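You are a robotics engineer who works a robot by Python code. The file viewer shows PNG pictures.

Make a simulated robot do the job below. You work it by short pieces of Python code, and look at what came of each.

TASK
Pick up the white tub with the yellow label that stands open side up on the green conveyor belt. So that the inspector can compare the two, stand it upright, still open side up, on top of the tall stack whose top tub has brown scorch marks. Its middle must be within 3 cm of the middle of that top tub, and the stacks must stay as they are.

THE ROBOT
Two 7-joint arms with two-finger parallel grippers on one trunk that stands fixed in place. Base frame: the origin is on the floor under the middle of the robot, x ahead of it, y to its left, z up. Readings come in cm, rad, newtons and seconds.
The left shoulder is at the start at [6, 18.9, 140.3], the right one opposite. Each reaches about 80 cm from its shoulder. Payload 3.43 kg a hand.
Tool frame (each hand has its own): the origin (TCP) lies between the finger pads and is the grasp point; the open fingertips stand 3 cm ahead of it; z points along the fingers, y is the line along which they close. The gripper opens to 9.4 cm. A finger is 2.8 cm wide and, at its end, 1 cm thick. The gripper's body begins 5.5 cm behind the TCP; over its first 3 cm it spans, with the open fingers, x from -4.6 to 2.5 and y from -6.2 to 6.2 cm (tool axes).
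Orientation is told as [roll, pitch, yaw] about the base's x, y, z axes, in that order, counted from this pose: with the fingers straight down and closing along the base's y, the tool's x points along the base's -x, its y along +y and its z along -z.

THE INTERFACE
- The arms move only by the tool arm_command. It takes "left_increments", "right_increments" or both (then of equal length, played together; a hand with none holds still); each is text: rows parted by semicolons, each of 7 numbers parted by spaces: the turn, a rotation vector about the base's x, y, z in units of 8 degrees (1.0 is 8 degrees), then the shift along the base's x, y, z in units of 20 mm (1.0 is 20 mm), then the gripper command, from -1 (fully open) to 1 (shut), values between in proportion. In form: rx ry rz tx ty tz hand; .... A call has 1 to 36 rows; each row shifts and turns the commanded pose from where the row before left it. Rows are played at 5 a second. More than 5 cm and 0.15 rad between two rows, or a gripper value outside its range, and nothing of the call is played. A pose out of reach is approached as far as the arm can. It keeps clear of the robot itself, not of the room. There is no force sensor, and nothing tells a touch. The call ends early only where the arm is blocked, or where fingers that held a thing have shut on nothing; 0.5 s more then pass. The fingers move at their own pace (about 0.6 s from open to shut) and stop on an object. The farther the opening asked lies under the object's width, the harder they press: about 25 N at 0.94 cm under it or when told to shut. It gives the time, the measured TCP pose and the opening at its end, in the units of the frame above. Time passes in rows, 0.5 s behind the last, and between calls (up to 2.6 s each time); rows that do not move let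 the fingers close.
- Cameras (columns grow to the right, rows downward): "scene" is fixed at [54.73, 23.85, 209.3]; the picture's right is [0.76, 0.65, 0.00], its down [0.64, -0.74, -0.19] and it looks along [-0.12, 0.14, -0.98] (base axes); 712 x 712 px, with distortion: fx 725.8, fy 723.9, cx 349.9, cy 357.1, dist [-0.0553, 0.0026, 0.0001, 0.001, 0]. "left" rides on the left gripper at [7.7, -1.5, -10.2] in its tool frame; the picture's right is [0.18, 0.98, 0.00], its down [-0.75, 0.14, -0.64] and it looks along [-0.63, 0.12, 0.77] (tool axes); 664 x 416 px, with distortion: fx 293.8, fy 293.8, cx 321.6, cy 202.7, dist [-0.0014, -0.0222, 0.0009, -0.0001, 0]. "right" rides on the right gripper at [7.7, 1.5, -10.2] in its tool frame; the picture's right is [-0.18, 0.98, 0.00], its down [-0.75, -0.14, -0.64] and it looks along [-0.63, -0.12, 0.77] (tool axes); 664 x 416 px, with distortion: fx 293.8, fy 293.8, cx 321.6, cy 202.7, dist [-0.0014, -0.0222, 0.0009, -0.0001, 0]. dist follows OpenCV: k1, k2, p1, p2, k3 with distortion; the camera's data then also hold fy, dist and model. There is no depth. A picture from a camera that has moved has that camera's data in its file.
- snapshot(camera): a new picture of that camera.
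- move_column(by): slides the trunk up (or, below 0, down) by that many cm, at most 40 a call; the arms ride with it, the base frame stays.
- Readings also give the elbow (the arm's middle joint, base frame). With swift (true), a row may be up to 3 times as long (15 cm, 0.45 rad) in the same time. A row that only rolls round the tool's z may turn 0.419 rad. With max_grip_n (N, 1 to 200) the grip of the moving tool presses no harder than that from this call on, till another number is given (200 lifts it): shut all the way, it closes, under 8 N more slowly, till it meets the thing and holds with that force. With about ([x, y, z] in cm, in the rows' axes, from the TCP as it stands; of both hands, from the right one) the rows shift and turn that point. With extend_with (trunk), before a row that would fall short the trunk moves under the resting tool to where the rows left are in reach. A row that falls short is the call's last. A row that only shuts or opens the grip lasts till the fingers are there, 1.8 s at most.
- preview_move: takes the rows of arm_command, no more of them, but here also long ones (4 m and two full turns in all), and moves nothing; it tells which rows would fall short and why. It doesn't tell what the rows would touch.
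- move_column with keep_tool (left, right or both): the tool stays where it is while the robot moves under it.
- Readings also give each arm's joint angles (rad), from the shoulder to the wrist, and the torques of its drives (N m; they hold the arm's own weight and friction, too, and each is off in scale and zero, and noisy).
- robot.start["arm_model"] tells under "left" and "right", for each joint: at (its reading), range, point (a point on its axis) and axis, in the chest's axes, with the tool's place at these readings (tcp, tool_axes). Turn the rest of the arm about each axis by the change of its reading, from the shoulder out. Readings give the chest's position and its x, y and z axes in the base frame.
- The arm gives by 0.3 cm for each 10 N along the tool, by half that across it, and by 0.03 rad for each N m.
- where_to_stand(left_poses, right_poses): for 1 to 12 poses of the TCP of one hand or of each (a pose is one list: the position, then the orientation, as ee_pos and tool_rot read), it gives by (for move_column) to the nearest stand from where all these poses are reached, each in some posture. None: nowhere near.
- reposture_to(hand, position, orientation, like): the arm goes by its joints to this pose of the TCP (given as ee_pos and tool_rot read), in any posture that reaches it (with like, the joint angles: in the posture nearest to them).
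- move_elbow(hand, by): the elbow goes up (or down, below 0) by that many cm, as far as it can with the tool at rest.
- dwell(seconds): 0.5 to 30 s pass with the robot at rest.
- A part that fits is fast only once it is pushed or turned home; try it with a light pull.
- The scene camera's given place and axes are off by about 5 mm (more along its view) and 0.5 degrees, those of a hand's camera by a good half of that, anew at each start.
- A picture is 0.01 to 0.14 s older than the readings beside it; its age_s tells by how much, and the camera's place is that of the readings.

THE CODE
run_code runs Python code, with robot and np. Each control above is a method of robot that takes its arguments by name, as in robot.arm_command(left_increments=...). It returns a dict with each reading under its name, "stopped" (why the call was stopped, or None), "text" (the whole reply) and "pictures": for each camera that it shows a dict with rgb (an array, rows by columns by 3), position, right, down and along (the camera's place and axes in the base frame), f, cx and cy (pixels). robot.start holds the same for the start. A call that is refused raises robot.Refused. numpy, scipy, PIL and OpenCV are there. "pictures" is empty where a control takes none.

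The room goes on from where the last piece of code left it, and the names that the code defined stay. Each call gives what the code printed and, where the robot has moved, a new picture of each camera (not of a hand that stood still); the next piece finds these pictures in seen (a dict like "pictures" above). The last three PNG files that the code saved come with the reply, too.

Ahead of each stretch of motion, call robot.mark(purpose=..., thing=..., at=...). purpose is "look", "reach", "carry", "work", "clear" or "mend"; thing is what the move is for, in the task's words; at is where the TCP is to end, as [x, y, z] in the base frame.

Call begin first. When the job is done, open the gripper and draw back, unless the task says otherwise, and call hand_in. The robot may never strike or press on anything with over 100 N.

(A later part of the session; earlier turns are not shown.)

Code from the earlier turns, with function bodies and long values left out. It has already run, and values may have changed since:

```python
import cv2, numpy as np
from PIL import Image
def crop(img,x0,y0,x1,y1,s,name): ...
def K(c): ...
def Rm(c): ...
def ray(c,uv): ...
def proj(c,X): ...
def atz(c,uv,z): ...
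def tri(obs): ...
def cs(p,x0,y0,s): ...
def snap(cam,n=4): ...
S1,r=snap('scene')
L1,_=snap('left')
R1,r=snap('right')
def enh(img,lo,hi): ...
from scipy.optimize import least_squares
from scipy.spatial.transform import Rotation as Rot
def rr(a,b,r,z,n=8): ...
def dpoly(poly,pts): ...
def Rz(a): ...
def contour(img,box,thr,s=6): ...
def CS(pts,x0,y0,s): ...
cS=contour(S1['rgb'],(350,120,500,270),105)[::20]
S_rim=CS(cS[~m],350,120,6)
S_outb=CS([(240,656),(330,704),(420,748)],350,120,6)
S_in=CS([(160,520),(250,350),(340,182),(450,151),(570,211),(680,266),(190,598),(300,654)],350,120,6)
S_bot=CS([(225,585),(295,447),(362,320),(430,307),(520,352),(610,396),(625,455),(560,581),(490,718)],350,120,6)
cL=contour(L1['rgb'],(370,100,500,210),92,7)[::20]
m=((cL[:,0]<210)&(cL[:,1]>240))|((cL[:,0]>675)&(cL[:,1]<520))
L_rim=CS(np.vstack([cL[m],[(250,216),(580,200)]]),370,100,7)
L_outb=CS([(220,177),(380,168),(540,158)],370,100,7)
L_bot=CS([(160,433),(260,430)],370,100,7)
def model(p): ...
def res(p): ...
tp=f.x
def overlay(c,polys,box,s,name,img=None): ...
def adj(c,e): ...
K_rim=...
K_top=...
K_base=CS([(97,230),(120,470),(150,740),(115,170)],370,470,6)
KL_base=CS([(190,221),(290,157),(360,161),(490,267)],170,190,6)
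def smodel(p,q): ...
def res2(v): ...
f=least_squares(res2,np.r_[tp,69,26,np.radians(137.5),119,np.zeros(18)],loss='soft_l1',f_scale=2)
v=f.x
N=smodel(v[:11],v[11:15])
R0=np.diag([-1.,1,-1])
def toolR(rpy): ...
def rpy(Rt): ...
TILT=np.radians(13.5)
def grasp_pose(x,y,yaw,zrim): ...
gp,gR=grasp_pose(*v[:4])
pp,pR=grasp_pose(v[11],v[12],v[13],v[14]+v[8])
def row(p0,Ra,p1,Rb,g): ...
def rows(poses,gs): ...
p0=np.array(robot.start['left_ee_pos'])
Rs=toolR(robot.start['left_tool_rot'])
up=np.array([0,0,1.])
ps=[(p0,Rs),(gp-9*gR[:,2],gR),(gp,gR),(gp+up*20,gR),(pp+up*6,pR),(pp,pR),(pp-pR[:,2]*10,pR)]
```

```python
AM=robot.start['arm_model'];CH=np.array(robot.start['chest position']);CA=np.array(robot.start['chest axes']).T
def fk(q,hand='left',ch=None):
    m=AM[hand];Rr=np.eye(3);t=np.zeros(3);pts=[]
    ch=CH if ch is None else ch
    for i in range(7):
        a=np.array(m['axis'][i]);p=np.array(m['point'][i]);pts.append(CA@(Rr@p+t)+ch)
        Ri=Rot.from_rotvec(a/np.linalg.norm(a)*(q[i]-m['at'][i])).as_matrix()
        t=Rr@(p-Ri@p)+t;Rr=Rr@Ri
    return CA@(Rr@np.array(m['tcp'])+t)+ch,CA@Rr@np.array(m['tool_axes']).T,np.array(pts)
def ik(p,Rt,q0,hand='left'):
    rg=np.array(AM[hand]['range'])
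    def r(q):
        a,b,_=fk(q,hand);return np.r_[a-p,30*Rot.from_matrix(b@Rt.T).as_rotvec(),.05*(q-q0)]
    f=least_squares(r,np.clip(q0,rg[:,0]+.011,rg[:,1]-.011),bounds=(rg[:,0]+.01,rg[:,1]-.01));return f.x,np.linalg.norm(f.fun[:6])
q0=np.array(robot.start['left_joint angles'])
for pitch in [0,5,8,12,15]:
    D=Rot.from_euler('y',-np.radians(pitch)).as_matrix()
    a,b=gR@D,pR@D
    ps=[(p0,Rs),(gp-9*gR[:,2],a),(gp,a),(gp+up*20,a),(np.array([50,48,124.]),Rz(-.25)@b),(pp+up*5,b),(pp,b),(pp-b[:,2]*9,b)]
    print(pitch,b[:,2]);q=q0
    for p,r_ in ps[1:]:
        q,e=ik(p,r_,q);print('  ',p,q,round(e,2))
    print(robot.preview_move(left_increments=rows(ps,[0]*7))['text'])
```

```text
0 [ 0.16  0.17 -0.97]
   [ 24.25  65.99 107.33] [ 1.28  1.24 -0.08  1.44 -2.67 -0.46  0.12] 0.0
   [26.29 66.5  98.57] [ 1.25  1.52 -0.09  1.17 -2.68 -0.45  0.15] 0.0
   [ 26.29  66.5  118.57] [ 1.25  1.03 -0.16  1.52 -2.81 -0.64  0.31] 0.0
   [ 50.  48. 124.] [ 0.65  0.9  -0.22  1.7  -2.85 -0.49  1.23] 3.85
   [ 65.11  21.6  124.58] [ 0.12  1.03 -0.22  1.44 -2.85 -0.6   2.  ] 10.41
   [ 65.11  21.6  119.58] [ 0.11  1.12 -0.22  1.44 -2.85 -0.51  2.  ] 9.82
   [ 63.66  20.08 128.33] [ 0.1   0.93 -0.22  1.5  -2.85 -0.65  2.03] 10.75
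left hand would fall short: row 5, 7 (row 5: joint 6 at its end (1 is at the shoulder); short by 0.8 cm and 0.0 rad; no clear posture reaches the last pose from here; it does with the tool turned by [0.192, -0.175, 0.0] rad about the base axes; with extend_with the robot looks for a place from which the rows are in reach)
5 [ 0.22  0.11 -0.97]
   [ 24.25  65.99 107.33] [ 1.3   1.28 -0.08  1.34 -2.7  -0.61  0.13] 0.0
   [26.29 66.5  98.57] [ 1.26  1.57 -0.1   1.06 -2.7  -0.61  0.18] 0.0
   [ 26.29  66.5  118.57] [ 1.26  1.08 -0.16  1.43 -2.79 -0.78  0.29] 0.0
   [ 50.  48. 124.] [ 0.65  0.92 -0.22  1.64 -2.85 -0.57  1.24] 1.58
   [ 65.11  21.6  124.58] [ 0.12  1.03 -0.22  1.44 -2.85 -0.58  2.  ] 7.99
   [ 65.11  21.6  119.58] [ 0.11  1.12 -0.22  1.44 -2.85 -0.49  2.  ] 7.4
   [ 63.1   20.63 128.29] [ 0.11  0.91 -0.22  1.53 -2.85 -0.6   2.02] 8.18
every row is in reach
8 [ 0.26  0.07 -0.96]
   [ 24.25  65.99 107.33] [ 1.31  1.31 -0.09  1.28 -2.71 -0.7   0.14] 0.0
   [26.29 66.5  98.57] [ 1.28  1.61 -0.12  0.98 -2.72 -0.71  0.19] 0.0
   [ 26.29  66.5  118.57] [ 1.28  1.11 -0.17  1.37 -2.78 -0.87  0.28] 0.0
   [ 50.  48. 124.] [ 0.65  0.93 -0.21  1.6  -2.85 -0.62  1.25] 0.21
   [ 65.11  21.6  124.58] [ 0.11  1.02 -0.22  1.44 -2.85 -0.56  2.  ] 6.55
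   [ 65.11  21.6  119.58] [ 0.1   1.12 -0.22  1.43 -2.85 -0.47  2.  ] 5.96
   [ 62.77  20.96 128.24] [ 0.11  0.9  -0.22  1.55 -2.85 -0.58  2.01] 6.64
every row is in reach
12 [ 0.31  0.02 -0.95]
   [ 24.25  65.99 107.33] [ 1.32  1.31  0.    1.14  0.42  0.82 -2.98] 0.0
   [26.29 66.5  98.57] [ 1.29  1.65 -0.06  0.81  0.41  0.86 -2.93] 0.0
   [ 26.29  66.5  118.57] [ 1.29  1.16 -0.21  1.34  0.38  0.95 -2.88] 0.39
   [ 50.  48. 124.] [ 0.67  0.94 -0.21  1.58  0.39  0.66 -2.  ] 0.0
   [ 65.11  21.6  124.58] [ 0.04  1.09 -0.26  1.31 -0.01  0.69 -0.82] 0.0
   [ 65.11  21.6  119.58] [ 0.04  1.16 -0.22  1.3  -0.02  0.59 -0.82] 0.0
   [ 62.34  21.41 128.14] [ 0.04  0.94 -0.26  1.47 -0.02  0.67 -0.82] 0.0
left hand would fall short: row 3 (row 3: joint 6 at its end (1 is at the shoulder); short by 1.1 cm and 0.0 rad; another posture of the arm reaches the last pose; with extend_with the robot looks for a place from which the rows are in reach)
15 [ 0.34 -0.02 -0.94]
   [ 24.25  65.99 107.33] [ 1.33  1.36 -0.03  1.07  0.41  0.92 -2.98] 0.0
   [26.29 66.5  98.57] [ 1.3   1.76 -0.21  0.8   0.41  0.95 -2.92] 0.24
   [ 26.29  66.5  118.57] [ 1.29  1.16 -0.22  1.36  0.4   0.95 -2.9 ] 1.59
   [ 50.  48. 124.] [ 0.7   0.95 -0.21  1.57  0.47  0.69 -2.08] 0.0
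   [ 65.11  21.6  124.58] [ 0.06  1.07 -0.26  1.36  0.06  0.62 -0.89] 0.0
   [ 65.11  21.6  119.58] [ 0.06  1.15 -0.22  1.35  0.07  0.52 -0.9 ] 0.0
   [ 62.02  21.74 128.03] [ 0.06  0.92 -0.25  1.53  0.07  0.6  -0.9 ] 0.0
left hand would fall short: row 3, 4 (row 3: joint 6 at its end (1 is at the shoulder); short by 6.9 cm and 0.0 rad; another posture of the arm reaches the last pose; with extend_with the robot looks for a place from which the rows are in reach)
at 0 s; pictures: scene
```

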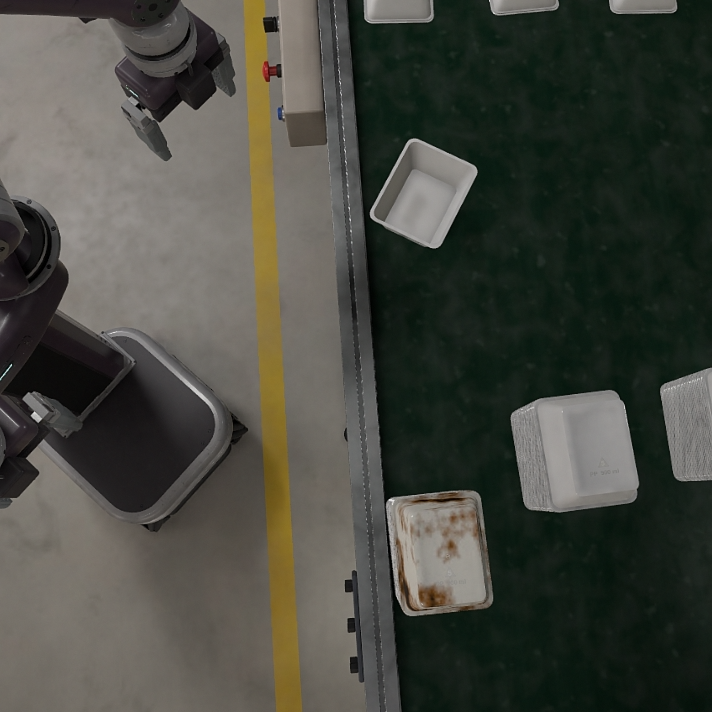

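```python
D=Rot.from_euler('y',-np.radians(6)).as_matrix()
gR6=gR@D
def bez(ctrl,t):
    c=np.array(ctrl,float)
    while len(c)>1: c=c[:-1]*(1-t)+c[1:]*t
    return c[0]
def ease(n): 
    t=np.linspace(0,1,n+1);return t*t*(3-2*t)
def path(ctrl,Ra,Rb,n,rf=lambda s:s):
    ts=np.linspace(0,1,400);Pp=np.array([bez(ctrl,t) for t in ts]);d=np.r_[0,np.cumsum(np.linalg.norm(np.diff(Pp,axis=0),axis=1))]
    rv=Rot.from_matrix(Rb@Ra.T).as_rotvec()
    return [(bez(ctrl,np.interp(s*d[-1],d,ts)),Rot.from_rotvec(rv*rf(s)).as_matrix()@Ra) for s in ease(n)]
def show(r):
    for k in ['stopped','clock','left_ee_pos','left_tool_rot','left_finger_gap','left_joint angles','left_joint torques','chest position']: print(k,r.get(k))
pre=gp-7.5*gR6[:,2]
ps=path([p0,pre-gR6[:,2]*14+[0,-3,0],pre],Rs,gR6,16)
txt=rows(ps,np.linspace(-1,0,17)[1:].round(2))
pv=robot.preview_move(left_increments=txt)['text'];print(pv)
if pv.startswith('every'):
    robot.mark(purpose='reach',thing='white tub with the yellow label',at=[float(x) for x in gp])
    r=robot.arm_command(left_increments=txt);show(r);cur=ps[-1];print(cur[0],rpy(cur[1]))
```

```text
every row is in reach
stopped None
clock 4.3
left_ee_pos [24.26, 66.68, 105.93]
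left_tool_rot [0.238, -0.104, -1.353]
left_finger_gap 4.7
left_joint angles [1.307, 1.236, 0.119, 1.145, 0.426, 0.665, -2.991]
left_joint torques [0.41, -19.82, -10.91, -3.4, 0.31, -0.01, -0.08]
chest position [0.04, 0.31, 140.22]
[ 24.42  66.84 105.83] [ 0.24 -0.1  -1.35]
at 4 s; pictures: scene, left
```

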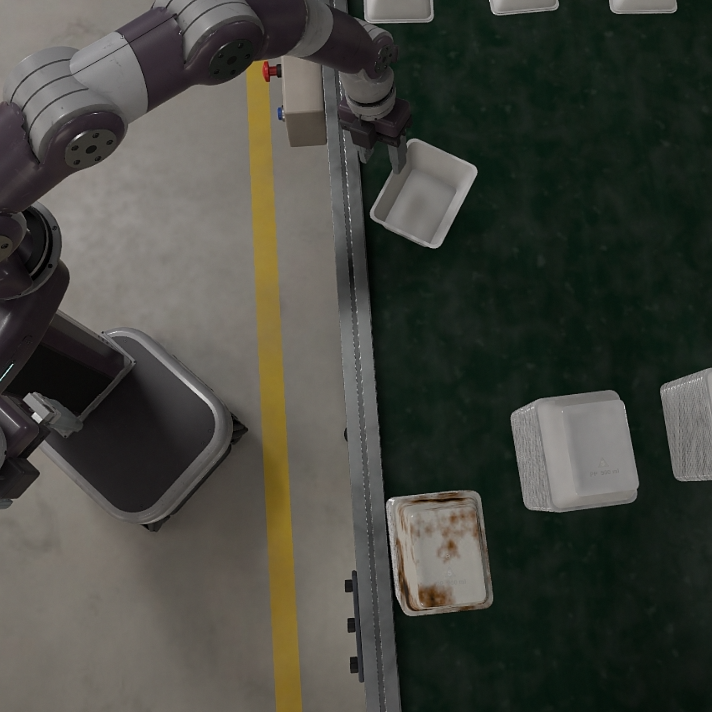

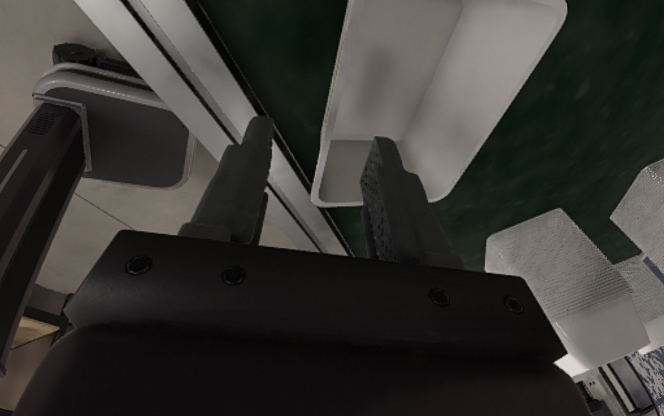

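```python
L2,_=snap('left');S2,_=snap('scene');r2=r
M=model(v[:11]);N=smodel(v[:11],v[11:15])
overlay(adj(L2,v[21:27]),list(M.values())+[np.array([pre,gp])],(290,0,590,230),4,'a.png')
overlay(adj(L2,v[21:27]),list(N.values()),(470,190,664,390),5,'b.png')
crop(enh(L2['rgb'],20,150),290,0,590,230,4,'c.png')
```

```text
at 4 s; pictures: a.png, b.png, c.png
```

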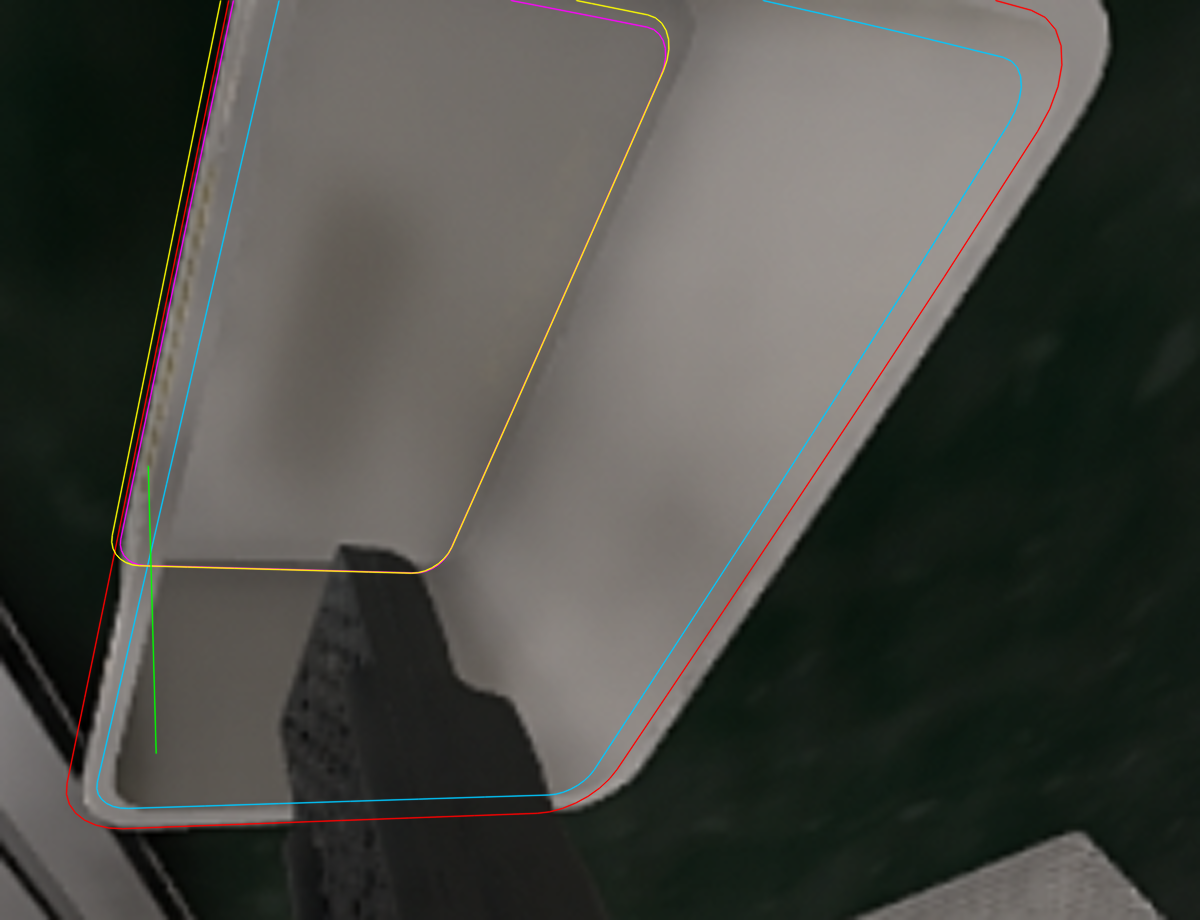

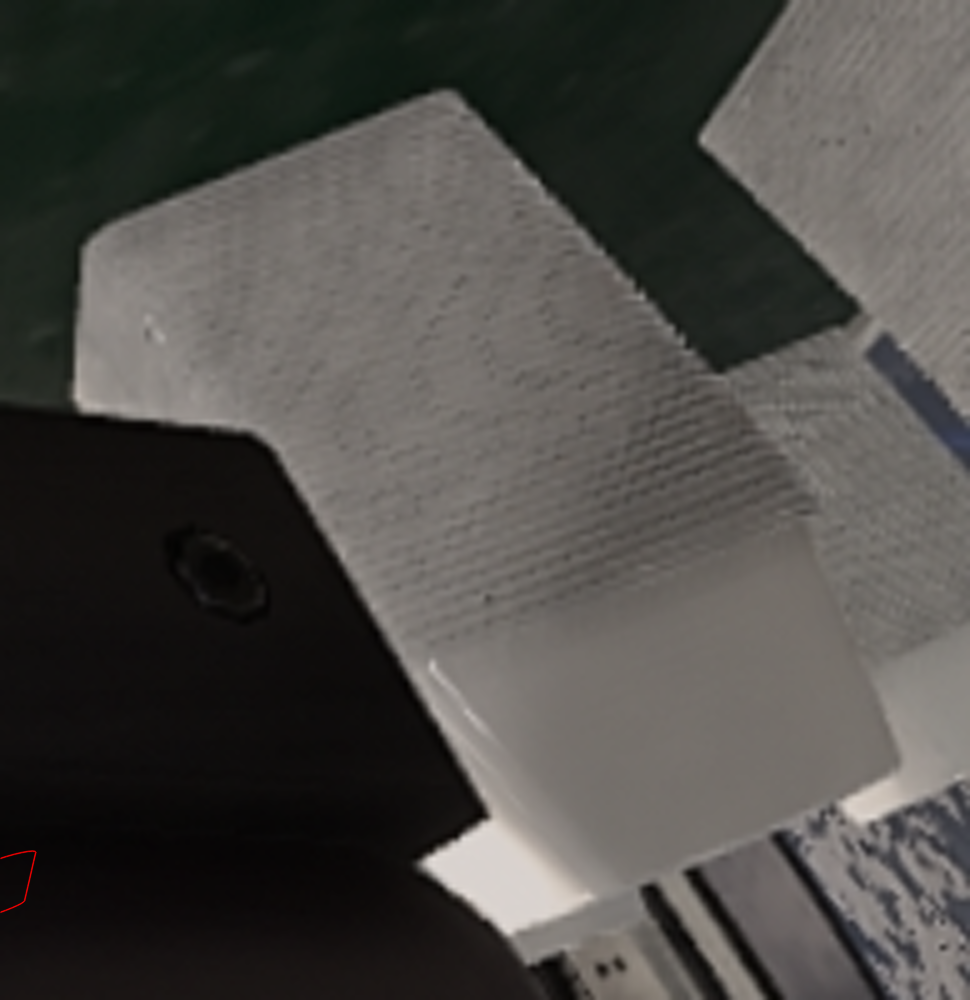

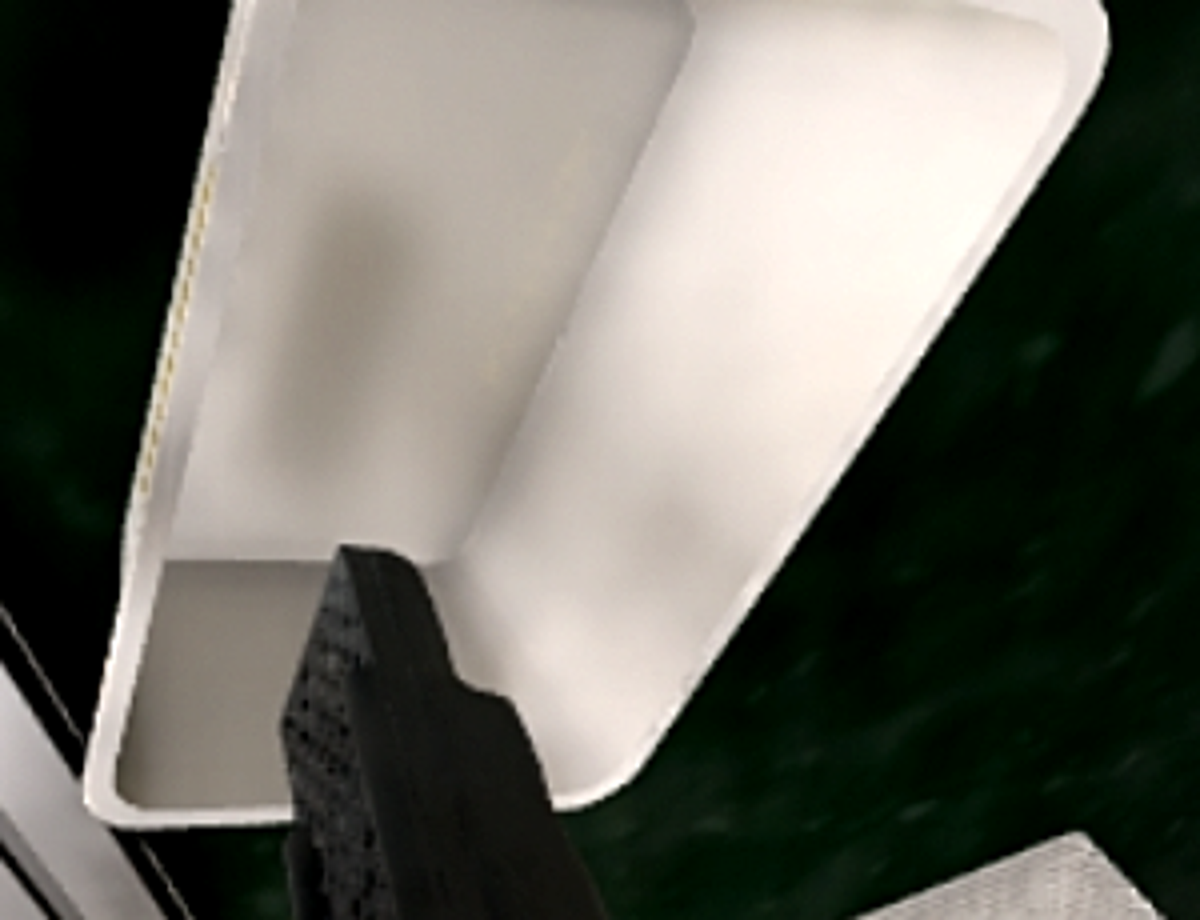

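```python
c2=contour(L2['rgb'],(290,0,590,230),72,4)[::30]
m=((c2[:,0]>570)&(c2[:,1]>5)&(c2[:,1]<815))|((c2[:,0]>130)&(c2[:,0]<280)&(c2[:,1]>815)&(c2[:,1]<835))
L2_rim=CS(np.vstack([c2[m],[(100,700),(112,640),(87,775)]]),290,0,4);print(len(L2_rim))
L2_in=CS([(160,575),(140,665),(120,755),(160,807),(270,804),(1066,65),(990,200),(900,333),(960,8),(1030,20),(205,370),(255,150)],290,0,4)
L2_bot=CS([(180,560),(320,562),(490,487),(560,337),(630,180),(680,70),(640,0)],290,0,4)[:-1]
L2_outb=CS([(232,5),(190,210),(150,410),(128,520)],290,0,4)
def res3(v):
    l=adj(adj(L2,v[21:27]),v[33:39]);M=model(v[:11])
    return np.r_[res2(v),np.r_[dpoly(proj(l,M['rim']),L2_rim)*.6,dpoly(proj(l,M['inn']),L2_in),dpoly(proj(l,M['bot']),L2_bot),dpoly(proj(l,M['outb']),L2_outb)]/.6,v[33:39]/.08]
f=least_squares(res3,np.r_[v[:33],np.zeros(6)],loss='soft_l1',f_scale=2)
v=f.x;print(v,np.degrees(v[[2,13]]),np.sqrt((f.fun**2).mean()))
print('slope',np.degrees(np.arctan((v[5]-v[7]-v[10])/(v[8]-.2))))
overlay(adj(adj(L2,v[21:27]),v[33:39]),list(model(v[:11]).values()),(290,0,590,230),4,'a.png')
```

```text
36
[ 32.31  68.07   1.82  99.7    7.98   6.28   1.41   0.6    6.34   5.86
   4.14  69.43  26.58   2.39 114.25   0.85  -0.42   0.08   0.3    0.3
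   0.47   0.19   0.2    0.25   0.38   0.12  -0.04   0.    -0.    -0.
  -0.    -0.    -0.    -0.02   0.     0.07   0.01   0.06  -0.01] [104.35 136.71] 0.5594727163617662
slope 14.170598397885072
at 4 s; pictures: a.png
```

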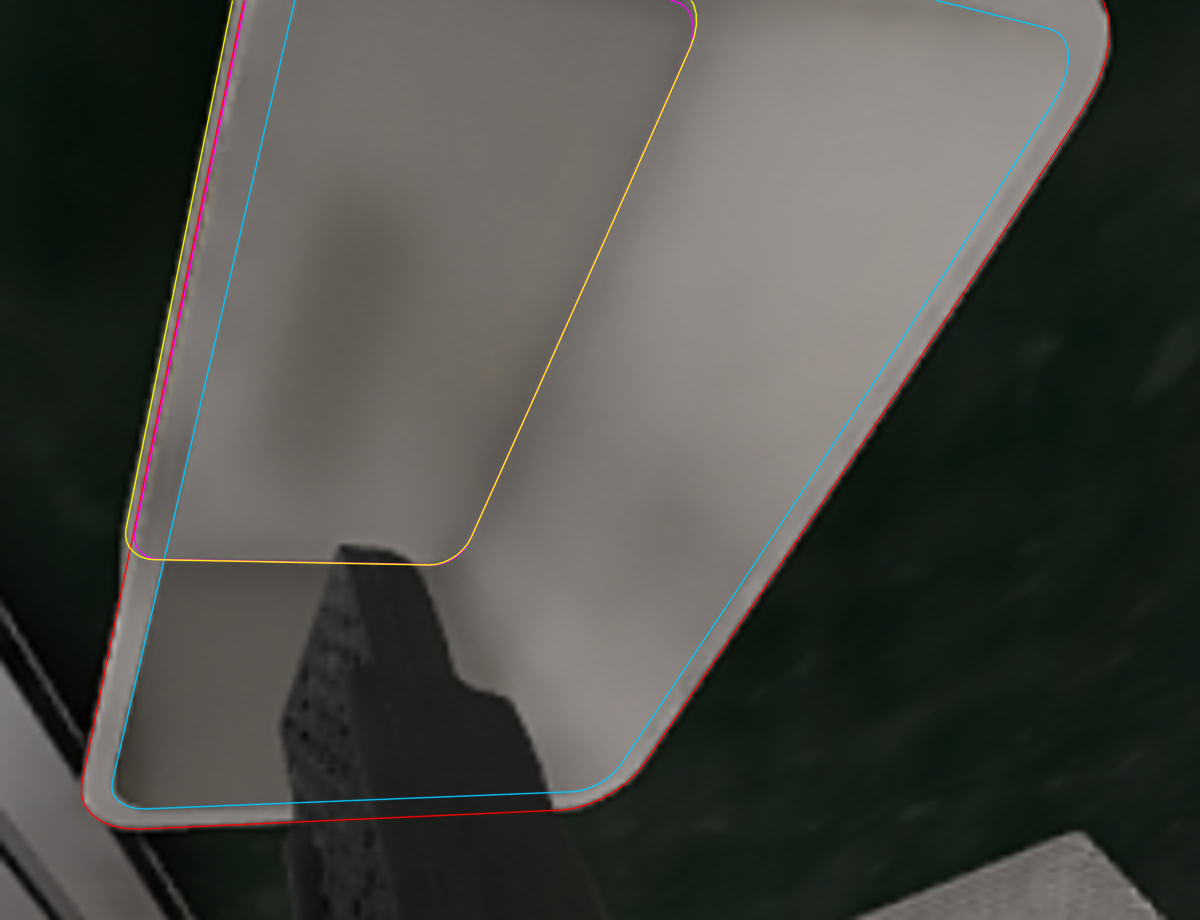

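```python
TILT=np.radians(14)
gp,gR=grasp_pose(*v[:4]);gR6=gR@D;gp=gp+0.05*gR6[:,1]
def meas(r): return np.array(r['left_ee_pos']),toolR(r['left_tool_rot'])
pm,Rmeas=meas(r2)
ps=path([pm,gp],Rmeas,gR6,6);ps.append(ps[-1])
txt=rows(ps,[0,0,0,.1,.25,.4,1])
pv=robot.preview_move(left_increments=txt)['text'];print(pv,gp,rpy(gR6))
if pv.startswith('every'):
    robot.mark(purpose='reach',thing='white tub with the yellow label',at=[float(x) for x in gp])
    r3=r=robot.arm_command(left_increments=txt);show(r)
    L3,_=snap('left')
    overlay(adj(L3,v[21:27]),list(model(v[:11]).values()),(200,0,664,330),3,'a.png')
```

```text
every row is in reach [26.64 66.62 99.21] [ 0.25 -0.1  -1.35]
stopped None
clock 6.4
left_ee_pos [26.89, 66.63, 99.27]
left_tool_rot [0.248, -0.105, -1.343]
left_finger_gap 0.95
left_joint angles [1.262, 1.463, 0.094, 0.942, 0.447, 0.649, -2.951]
left_joint torques [0.03, -19.66, -11.15, -3.76, 0.21, 0.0, 0.0]
chest position [0.04, 0.32, 140.22]
at 6 s; pictures: scene, left, a.png
```

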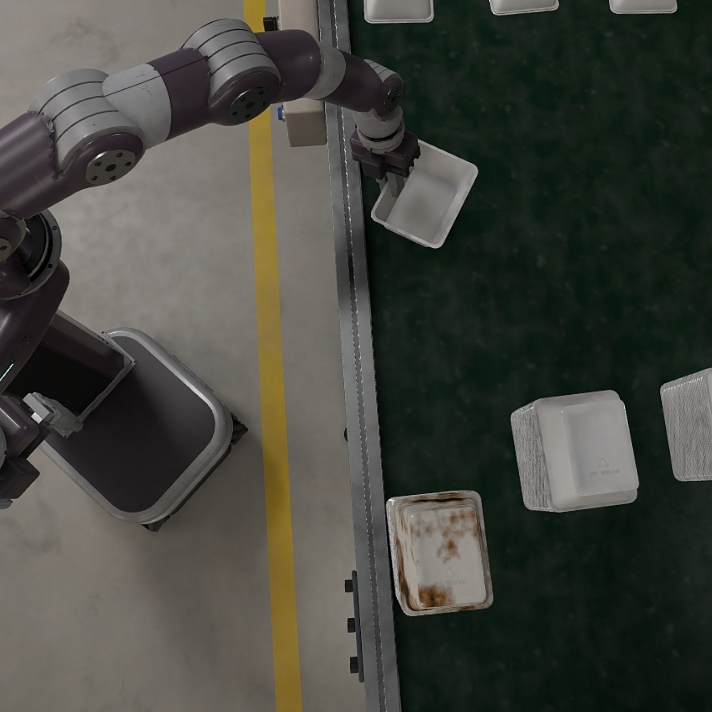

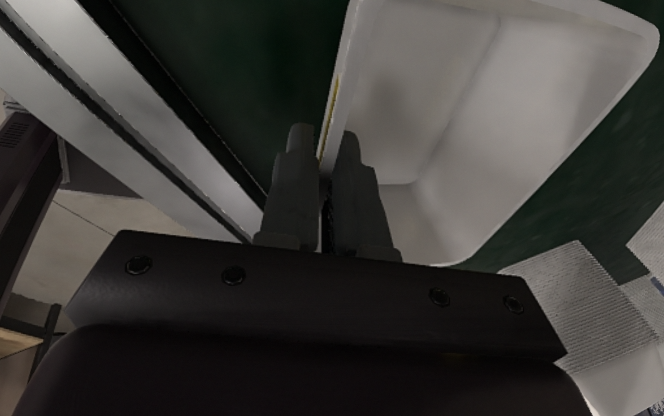

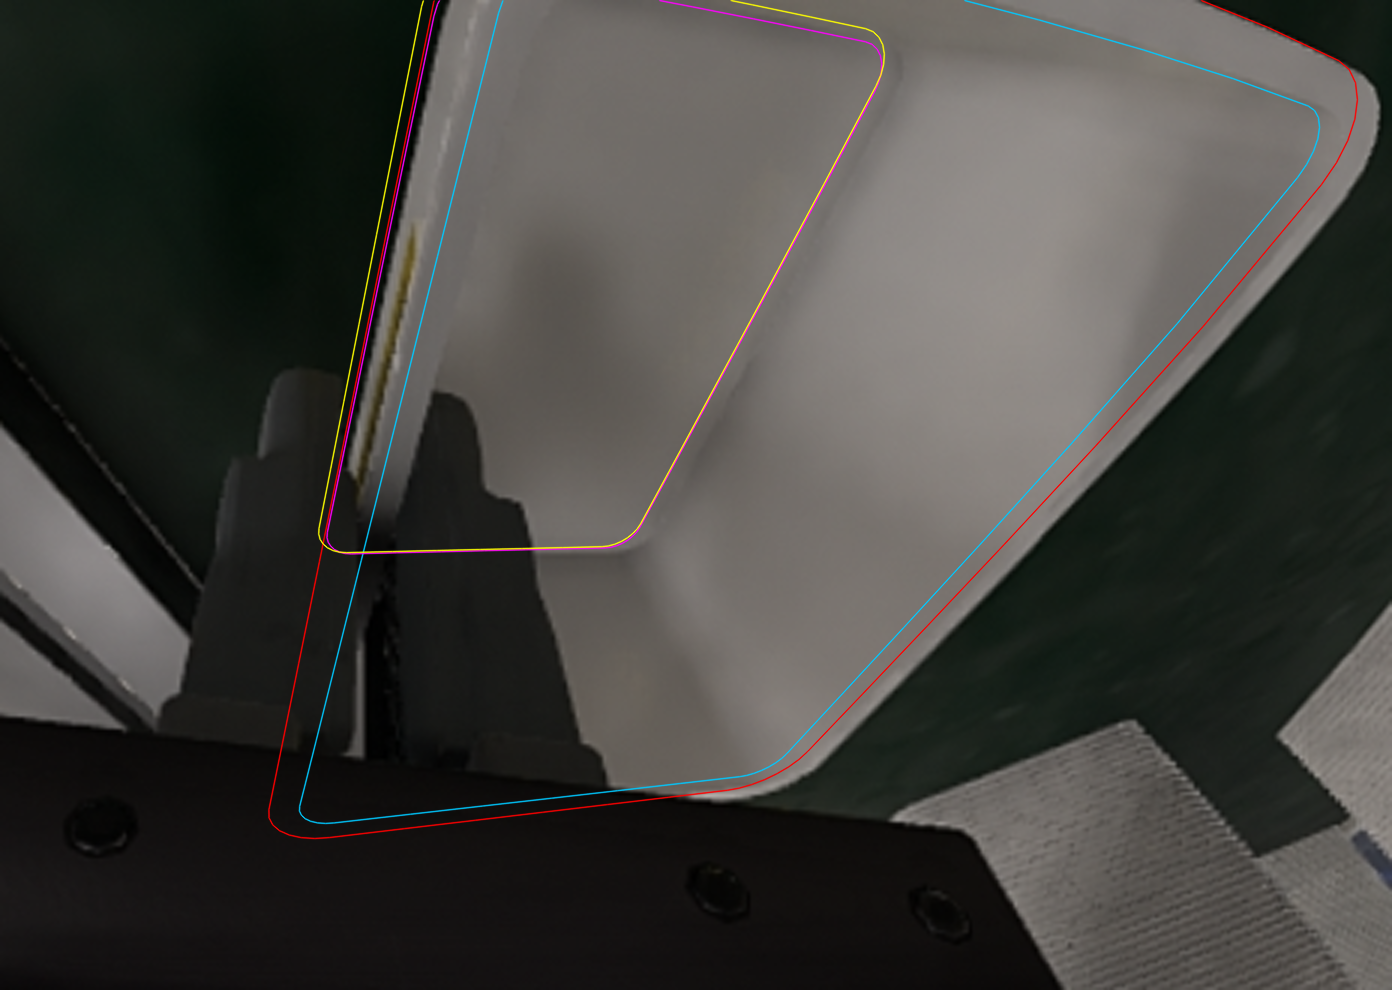

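```python
B_rim=CS([(320,169),(500,147),(690,122),(750,133),(880,750),(850,795),(650,823),(450,851)],490,370,6)
B_top=CS([(600,197),(740,180),(812,230),(850,450),(890,670),(800,726),(600,753),(515,720),(475,500),(440,300)],490,370,6)
B_base=CS([(127,290),(163,540),(203,790)],490,370,6)
BL2_base=CS([(150,205),(280,151),(410,97),(80,290),(76,360)],470,190,5)
BL2_rim=CS([(470,630),(620,573),(770,520)],470,190,5)
BL2_top=CS([(630,887),(760,832),(880,780)],470,190,5)
BL2_sil=CS([(500,140),(590,240),(690,345)],470,190,5)
BL1_base=CS([(775,340),(825,312),(890,325),(930,360)],170,190,6)
BR_base=CS([(560,183),(650,112)],380,150,4)
BR_sil=CS([(730,123),(790,172),(870,247)],380,150,4)
KR_sil=CS([(122,420),(150,510),(177,595)],380,150,6)
def hull(c,*ps):
    uv=np.vstack([proj(c,p) for p in ps]);i=cv2.convexHull(uv.astype(np.float32),returnPoints=False)[:,0];return uv[np.r_[i,i[0]]]
def res4(v):
    s,l1,r_=adj(S1,v[15:21]),adj(L1,v[21:27]),adj(R1,v[27:33]);l=adj(adj(L2,v[21:27]),v[33:39])
    B=smodel(v[:11],v[39:43]);N=smodel(v[:11],v[11:15])
    return np.r_[res3(v),np.r_[dpoly(proj(s,B['rim']),B_rim),dpoly(proj(s,B['top']),B_top),dpoly(proj(s,B['base']),B_base),
     dpoly(proj(l,B['base']),BL2_base),dpoly(proj(l,B['rim']),BL2_rim),dpoly(proj(l,B['top']),BL2_top),dpoly(hull(l,B['base'],B['rim']),BL2_sil),
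     dpoly(proj(l1,B['base']),BL1_base),dpoly(proj(r_,B['base']),BR_base),dpoly(hull(r_,B['base'],B['rim']),BR_sil),dpoly(hull(r_,N['base'],N['rim']),KR_sil)]/.6]
f=least_squares(res4,np.r_[v[:39],75.3,49.7,np.radians(139),116],loss='soft_l1',f_scale=2,max_nfev=60)
w=f.x;print(w,np.degrees(w[[2,13,41]]),np.sqrt((f.fun**2).mean()))
B=smodel(w[:11],w[39:43]);N=smodel(w[:11],w[11:15])
overlay(adj(adj(L2,w[21:27]),w[33:39]),list(B.values()),(470,190,664,390),5,'a.png')
overlay(adj(R1,w[27:33]),list(N.values())+list(B.values()),(380,150,664,340),5,'b.png',enh(R1['rgb'],100,240))
overlay(adj(S1,w[15:21]),list(N.values())+list(B.values()),(370,370,660,630),4,'c.png')
```

```text
[ 32.33  68.27   1.82  99.65   8.03   6.32   1.45   0.59   6.4    5.89
   4.15  69.5   26.48   2.38 114.19   0.61  -0.53  -0.36   0.34   0.17
   0.33   0.14  -0.07   0.07   0.66  -0.01  -0.15   0.17   0.02   0.06
  -0.01  -0.09  -0.09   0.     0.     0.06   0.03   0.02  -0.04  75.77
  50.38   2.41 114.22] [104.35 136.55 137.98] 0.6392304229166773
at 6 s; pictures: a.png, b.png, c.png
```

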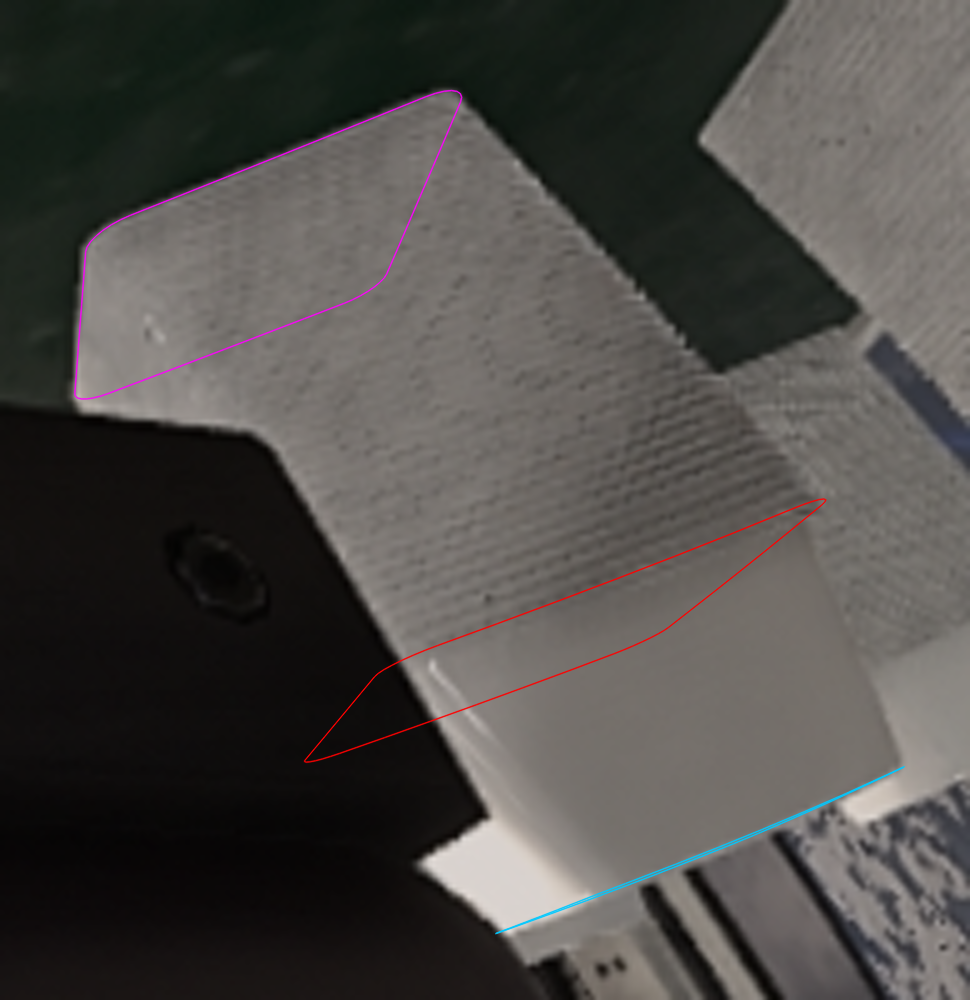

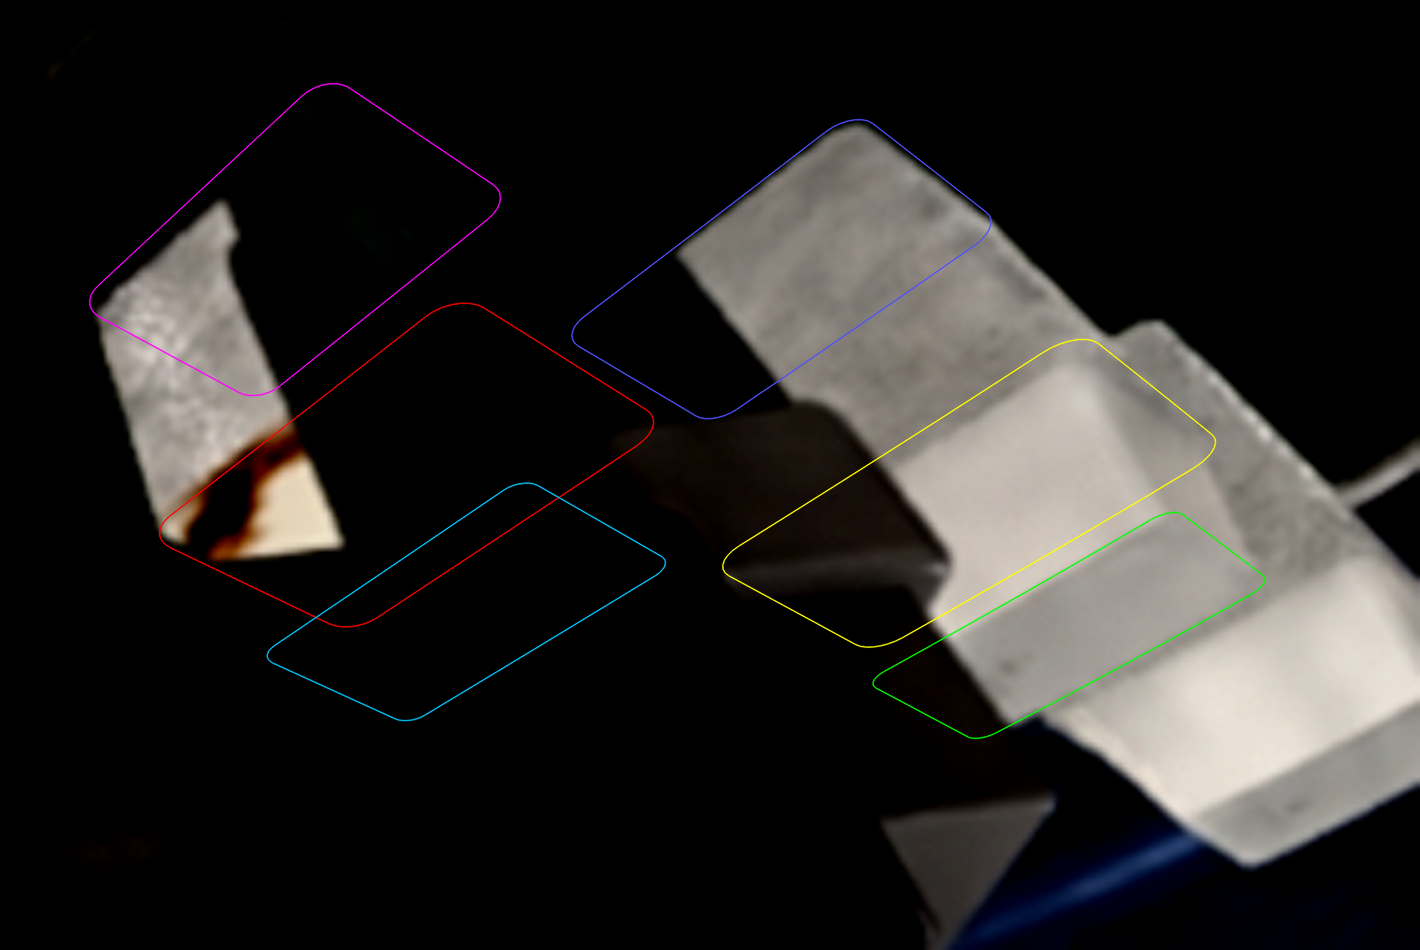

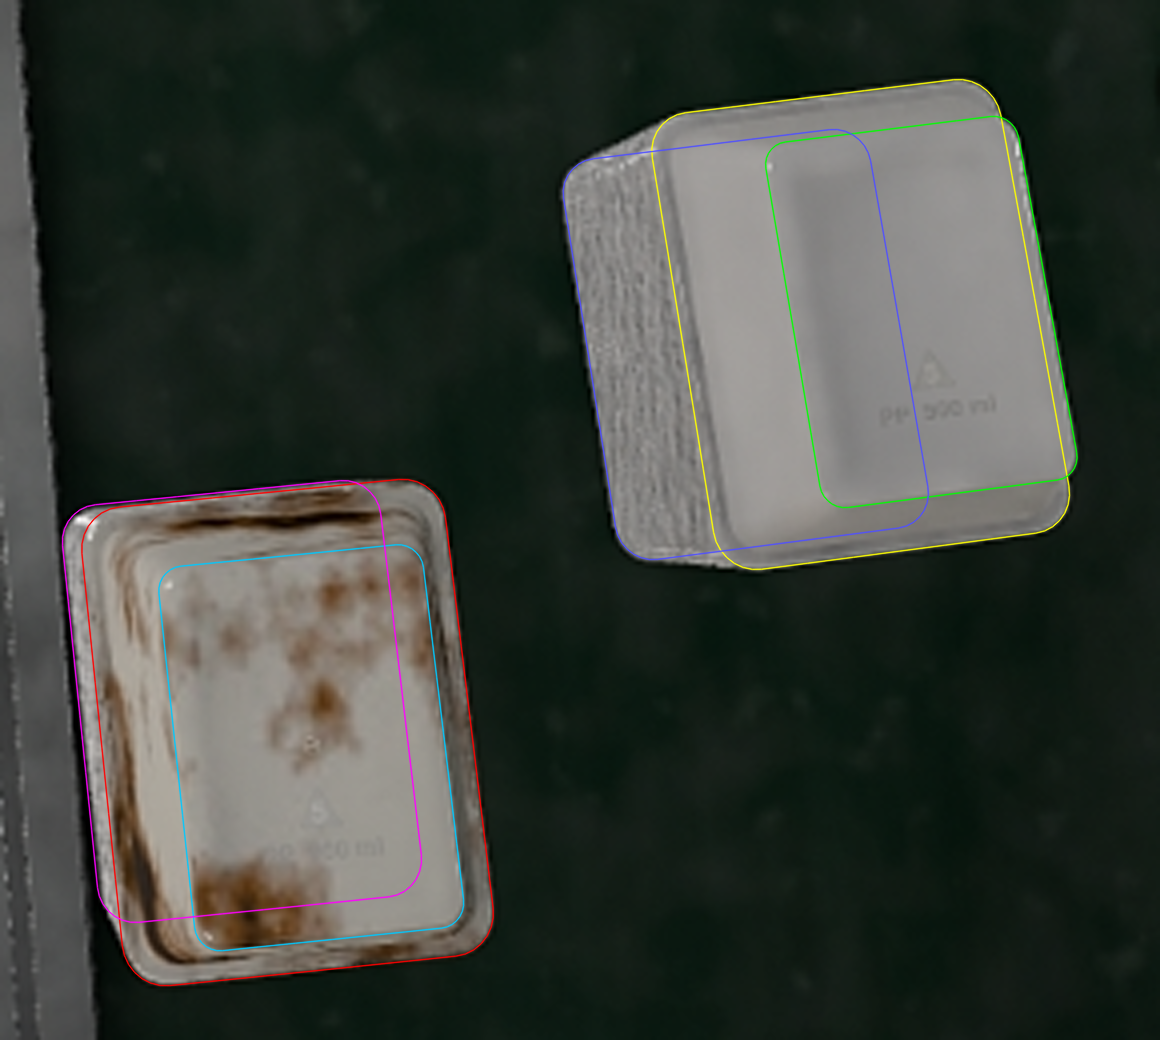

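```python
pp,pR=grasp_pose(w[11],w[12],w[13],w[14]+w[8]);pR6=pR@D
start=gp+np.array([.12,0,.03])
hov=pp+up*4.2
ps=path([start,start+[0,0,20],[38,62,127],hov+[-7,14,2.5],hov],gR6,pR6,26,rf=lambda s:np.clip((s-.05)/.8,0,1))
for p,_ in ps: print(p,end=' ')
txt=rows(ps,[1]*26)
pv=robot.preview_move(left_increments=txt)['text'];print(pv,pp,rpy(pR6))
if pv.startswith('every'):
    robot.mark(purpose='carry',thing='white tub with the yellow label',at=[float(x) for x in pp])
    r4=r=robot.arm_command(left_increments=txt);show(r)
```

```text
[26.76 66.62 99.24] [26.76 66.62 99.57] [ 26.78  66.61 100.49] [ 26.84  66.58 101.98] [ 27.02  66.5  103.96] [ 27.39  66.3  106.37] [ 28.07  65.91 109.11] [ 29.16  65.2  112.03] [ 30.77  64.05 114.93] [ 32.86  62.39 117.57] [ 35.34  60.26 119.8 ] [ 38.06  57.74 121.58] [ 40.9   54.93 122.94] [ 43.75  51.92 123.95] [ 46.56  48.8  124.66] [ 49.29  45.61 125.15] [ 51.88  42.43 125.44] [ 54.32  39.3  125.57] [ 56.56  36.29 125.58] [ 58.59  33.42 125.49] [ 60.38  30.77 125.33] [ 61.92  28.38 125.13] [ 63.18  26.3  124.9 ] [ 64.17  24.58 124.67] [ 64.87  23.29 124.47] [ 65.3   22.48 124.34] [ 65.44  22.19 124.29] every row is in reach [ 65.44  22.19 120.09] [ 0.25 -0.1  -0.78]
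stopped None
clock 12.7
left_ee_pos [65.56, 22.06, 124.34]
left_tool_rot [0.241, -0.102, -0.782]
left_finger_gap 0.95
left_joint angles [0.019, 1.028, -0.009, 1.044, -0.133, 0.838, -0.712]
left_joint torques [0.43, -20.55, -12.33, -4.99, -0.19, -0.32, 0.01]
chest position [0.21, 0.0, 140.31]
at 13 s; pictures: scene, left
```

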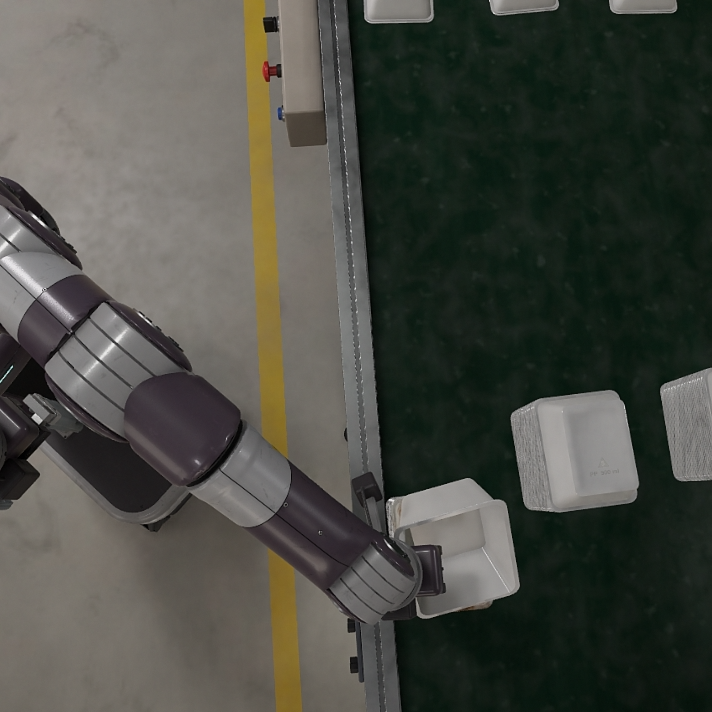

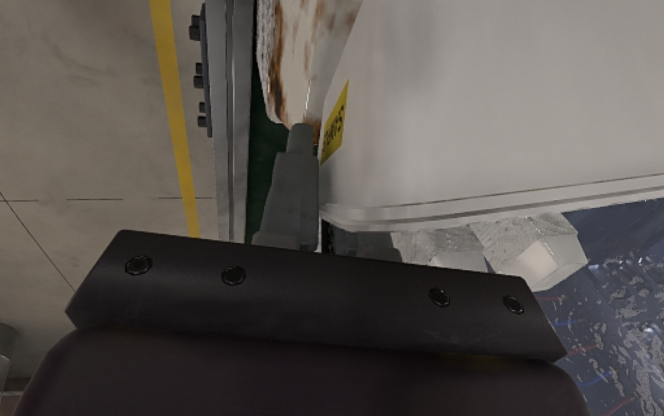

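```python
L4,_=snap('left');S4,_=snap('scene');R4,_=snap('right')
crop(enh(S4['rgb'],20,200),370,460,540,630,6,'a.png')
crop(enh(L4['rgb'],40,190),230,0,664,300,3,'b.png')
crop(R4['rgb'],330,130,664,416,4,'c.png')
```

```text
at 13 s; pictures: a.png, b.png, c.png
```

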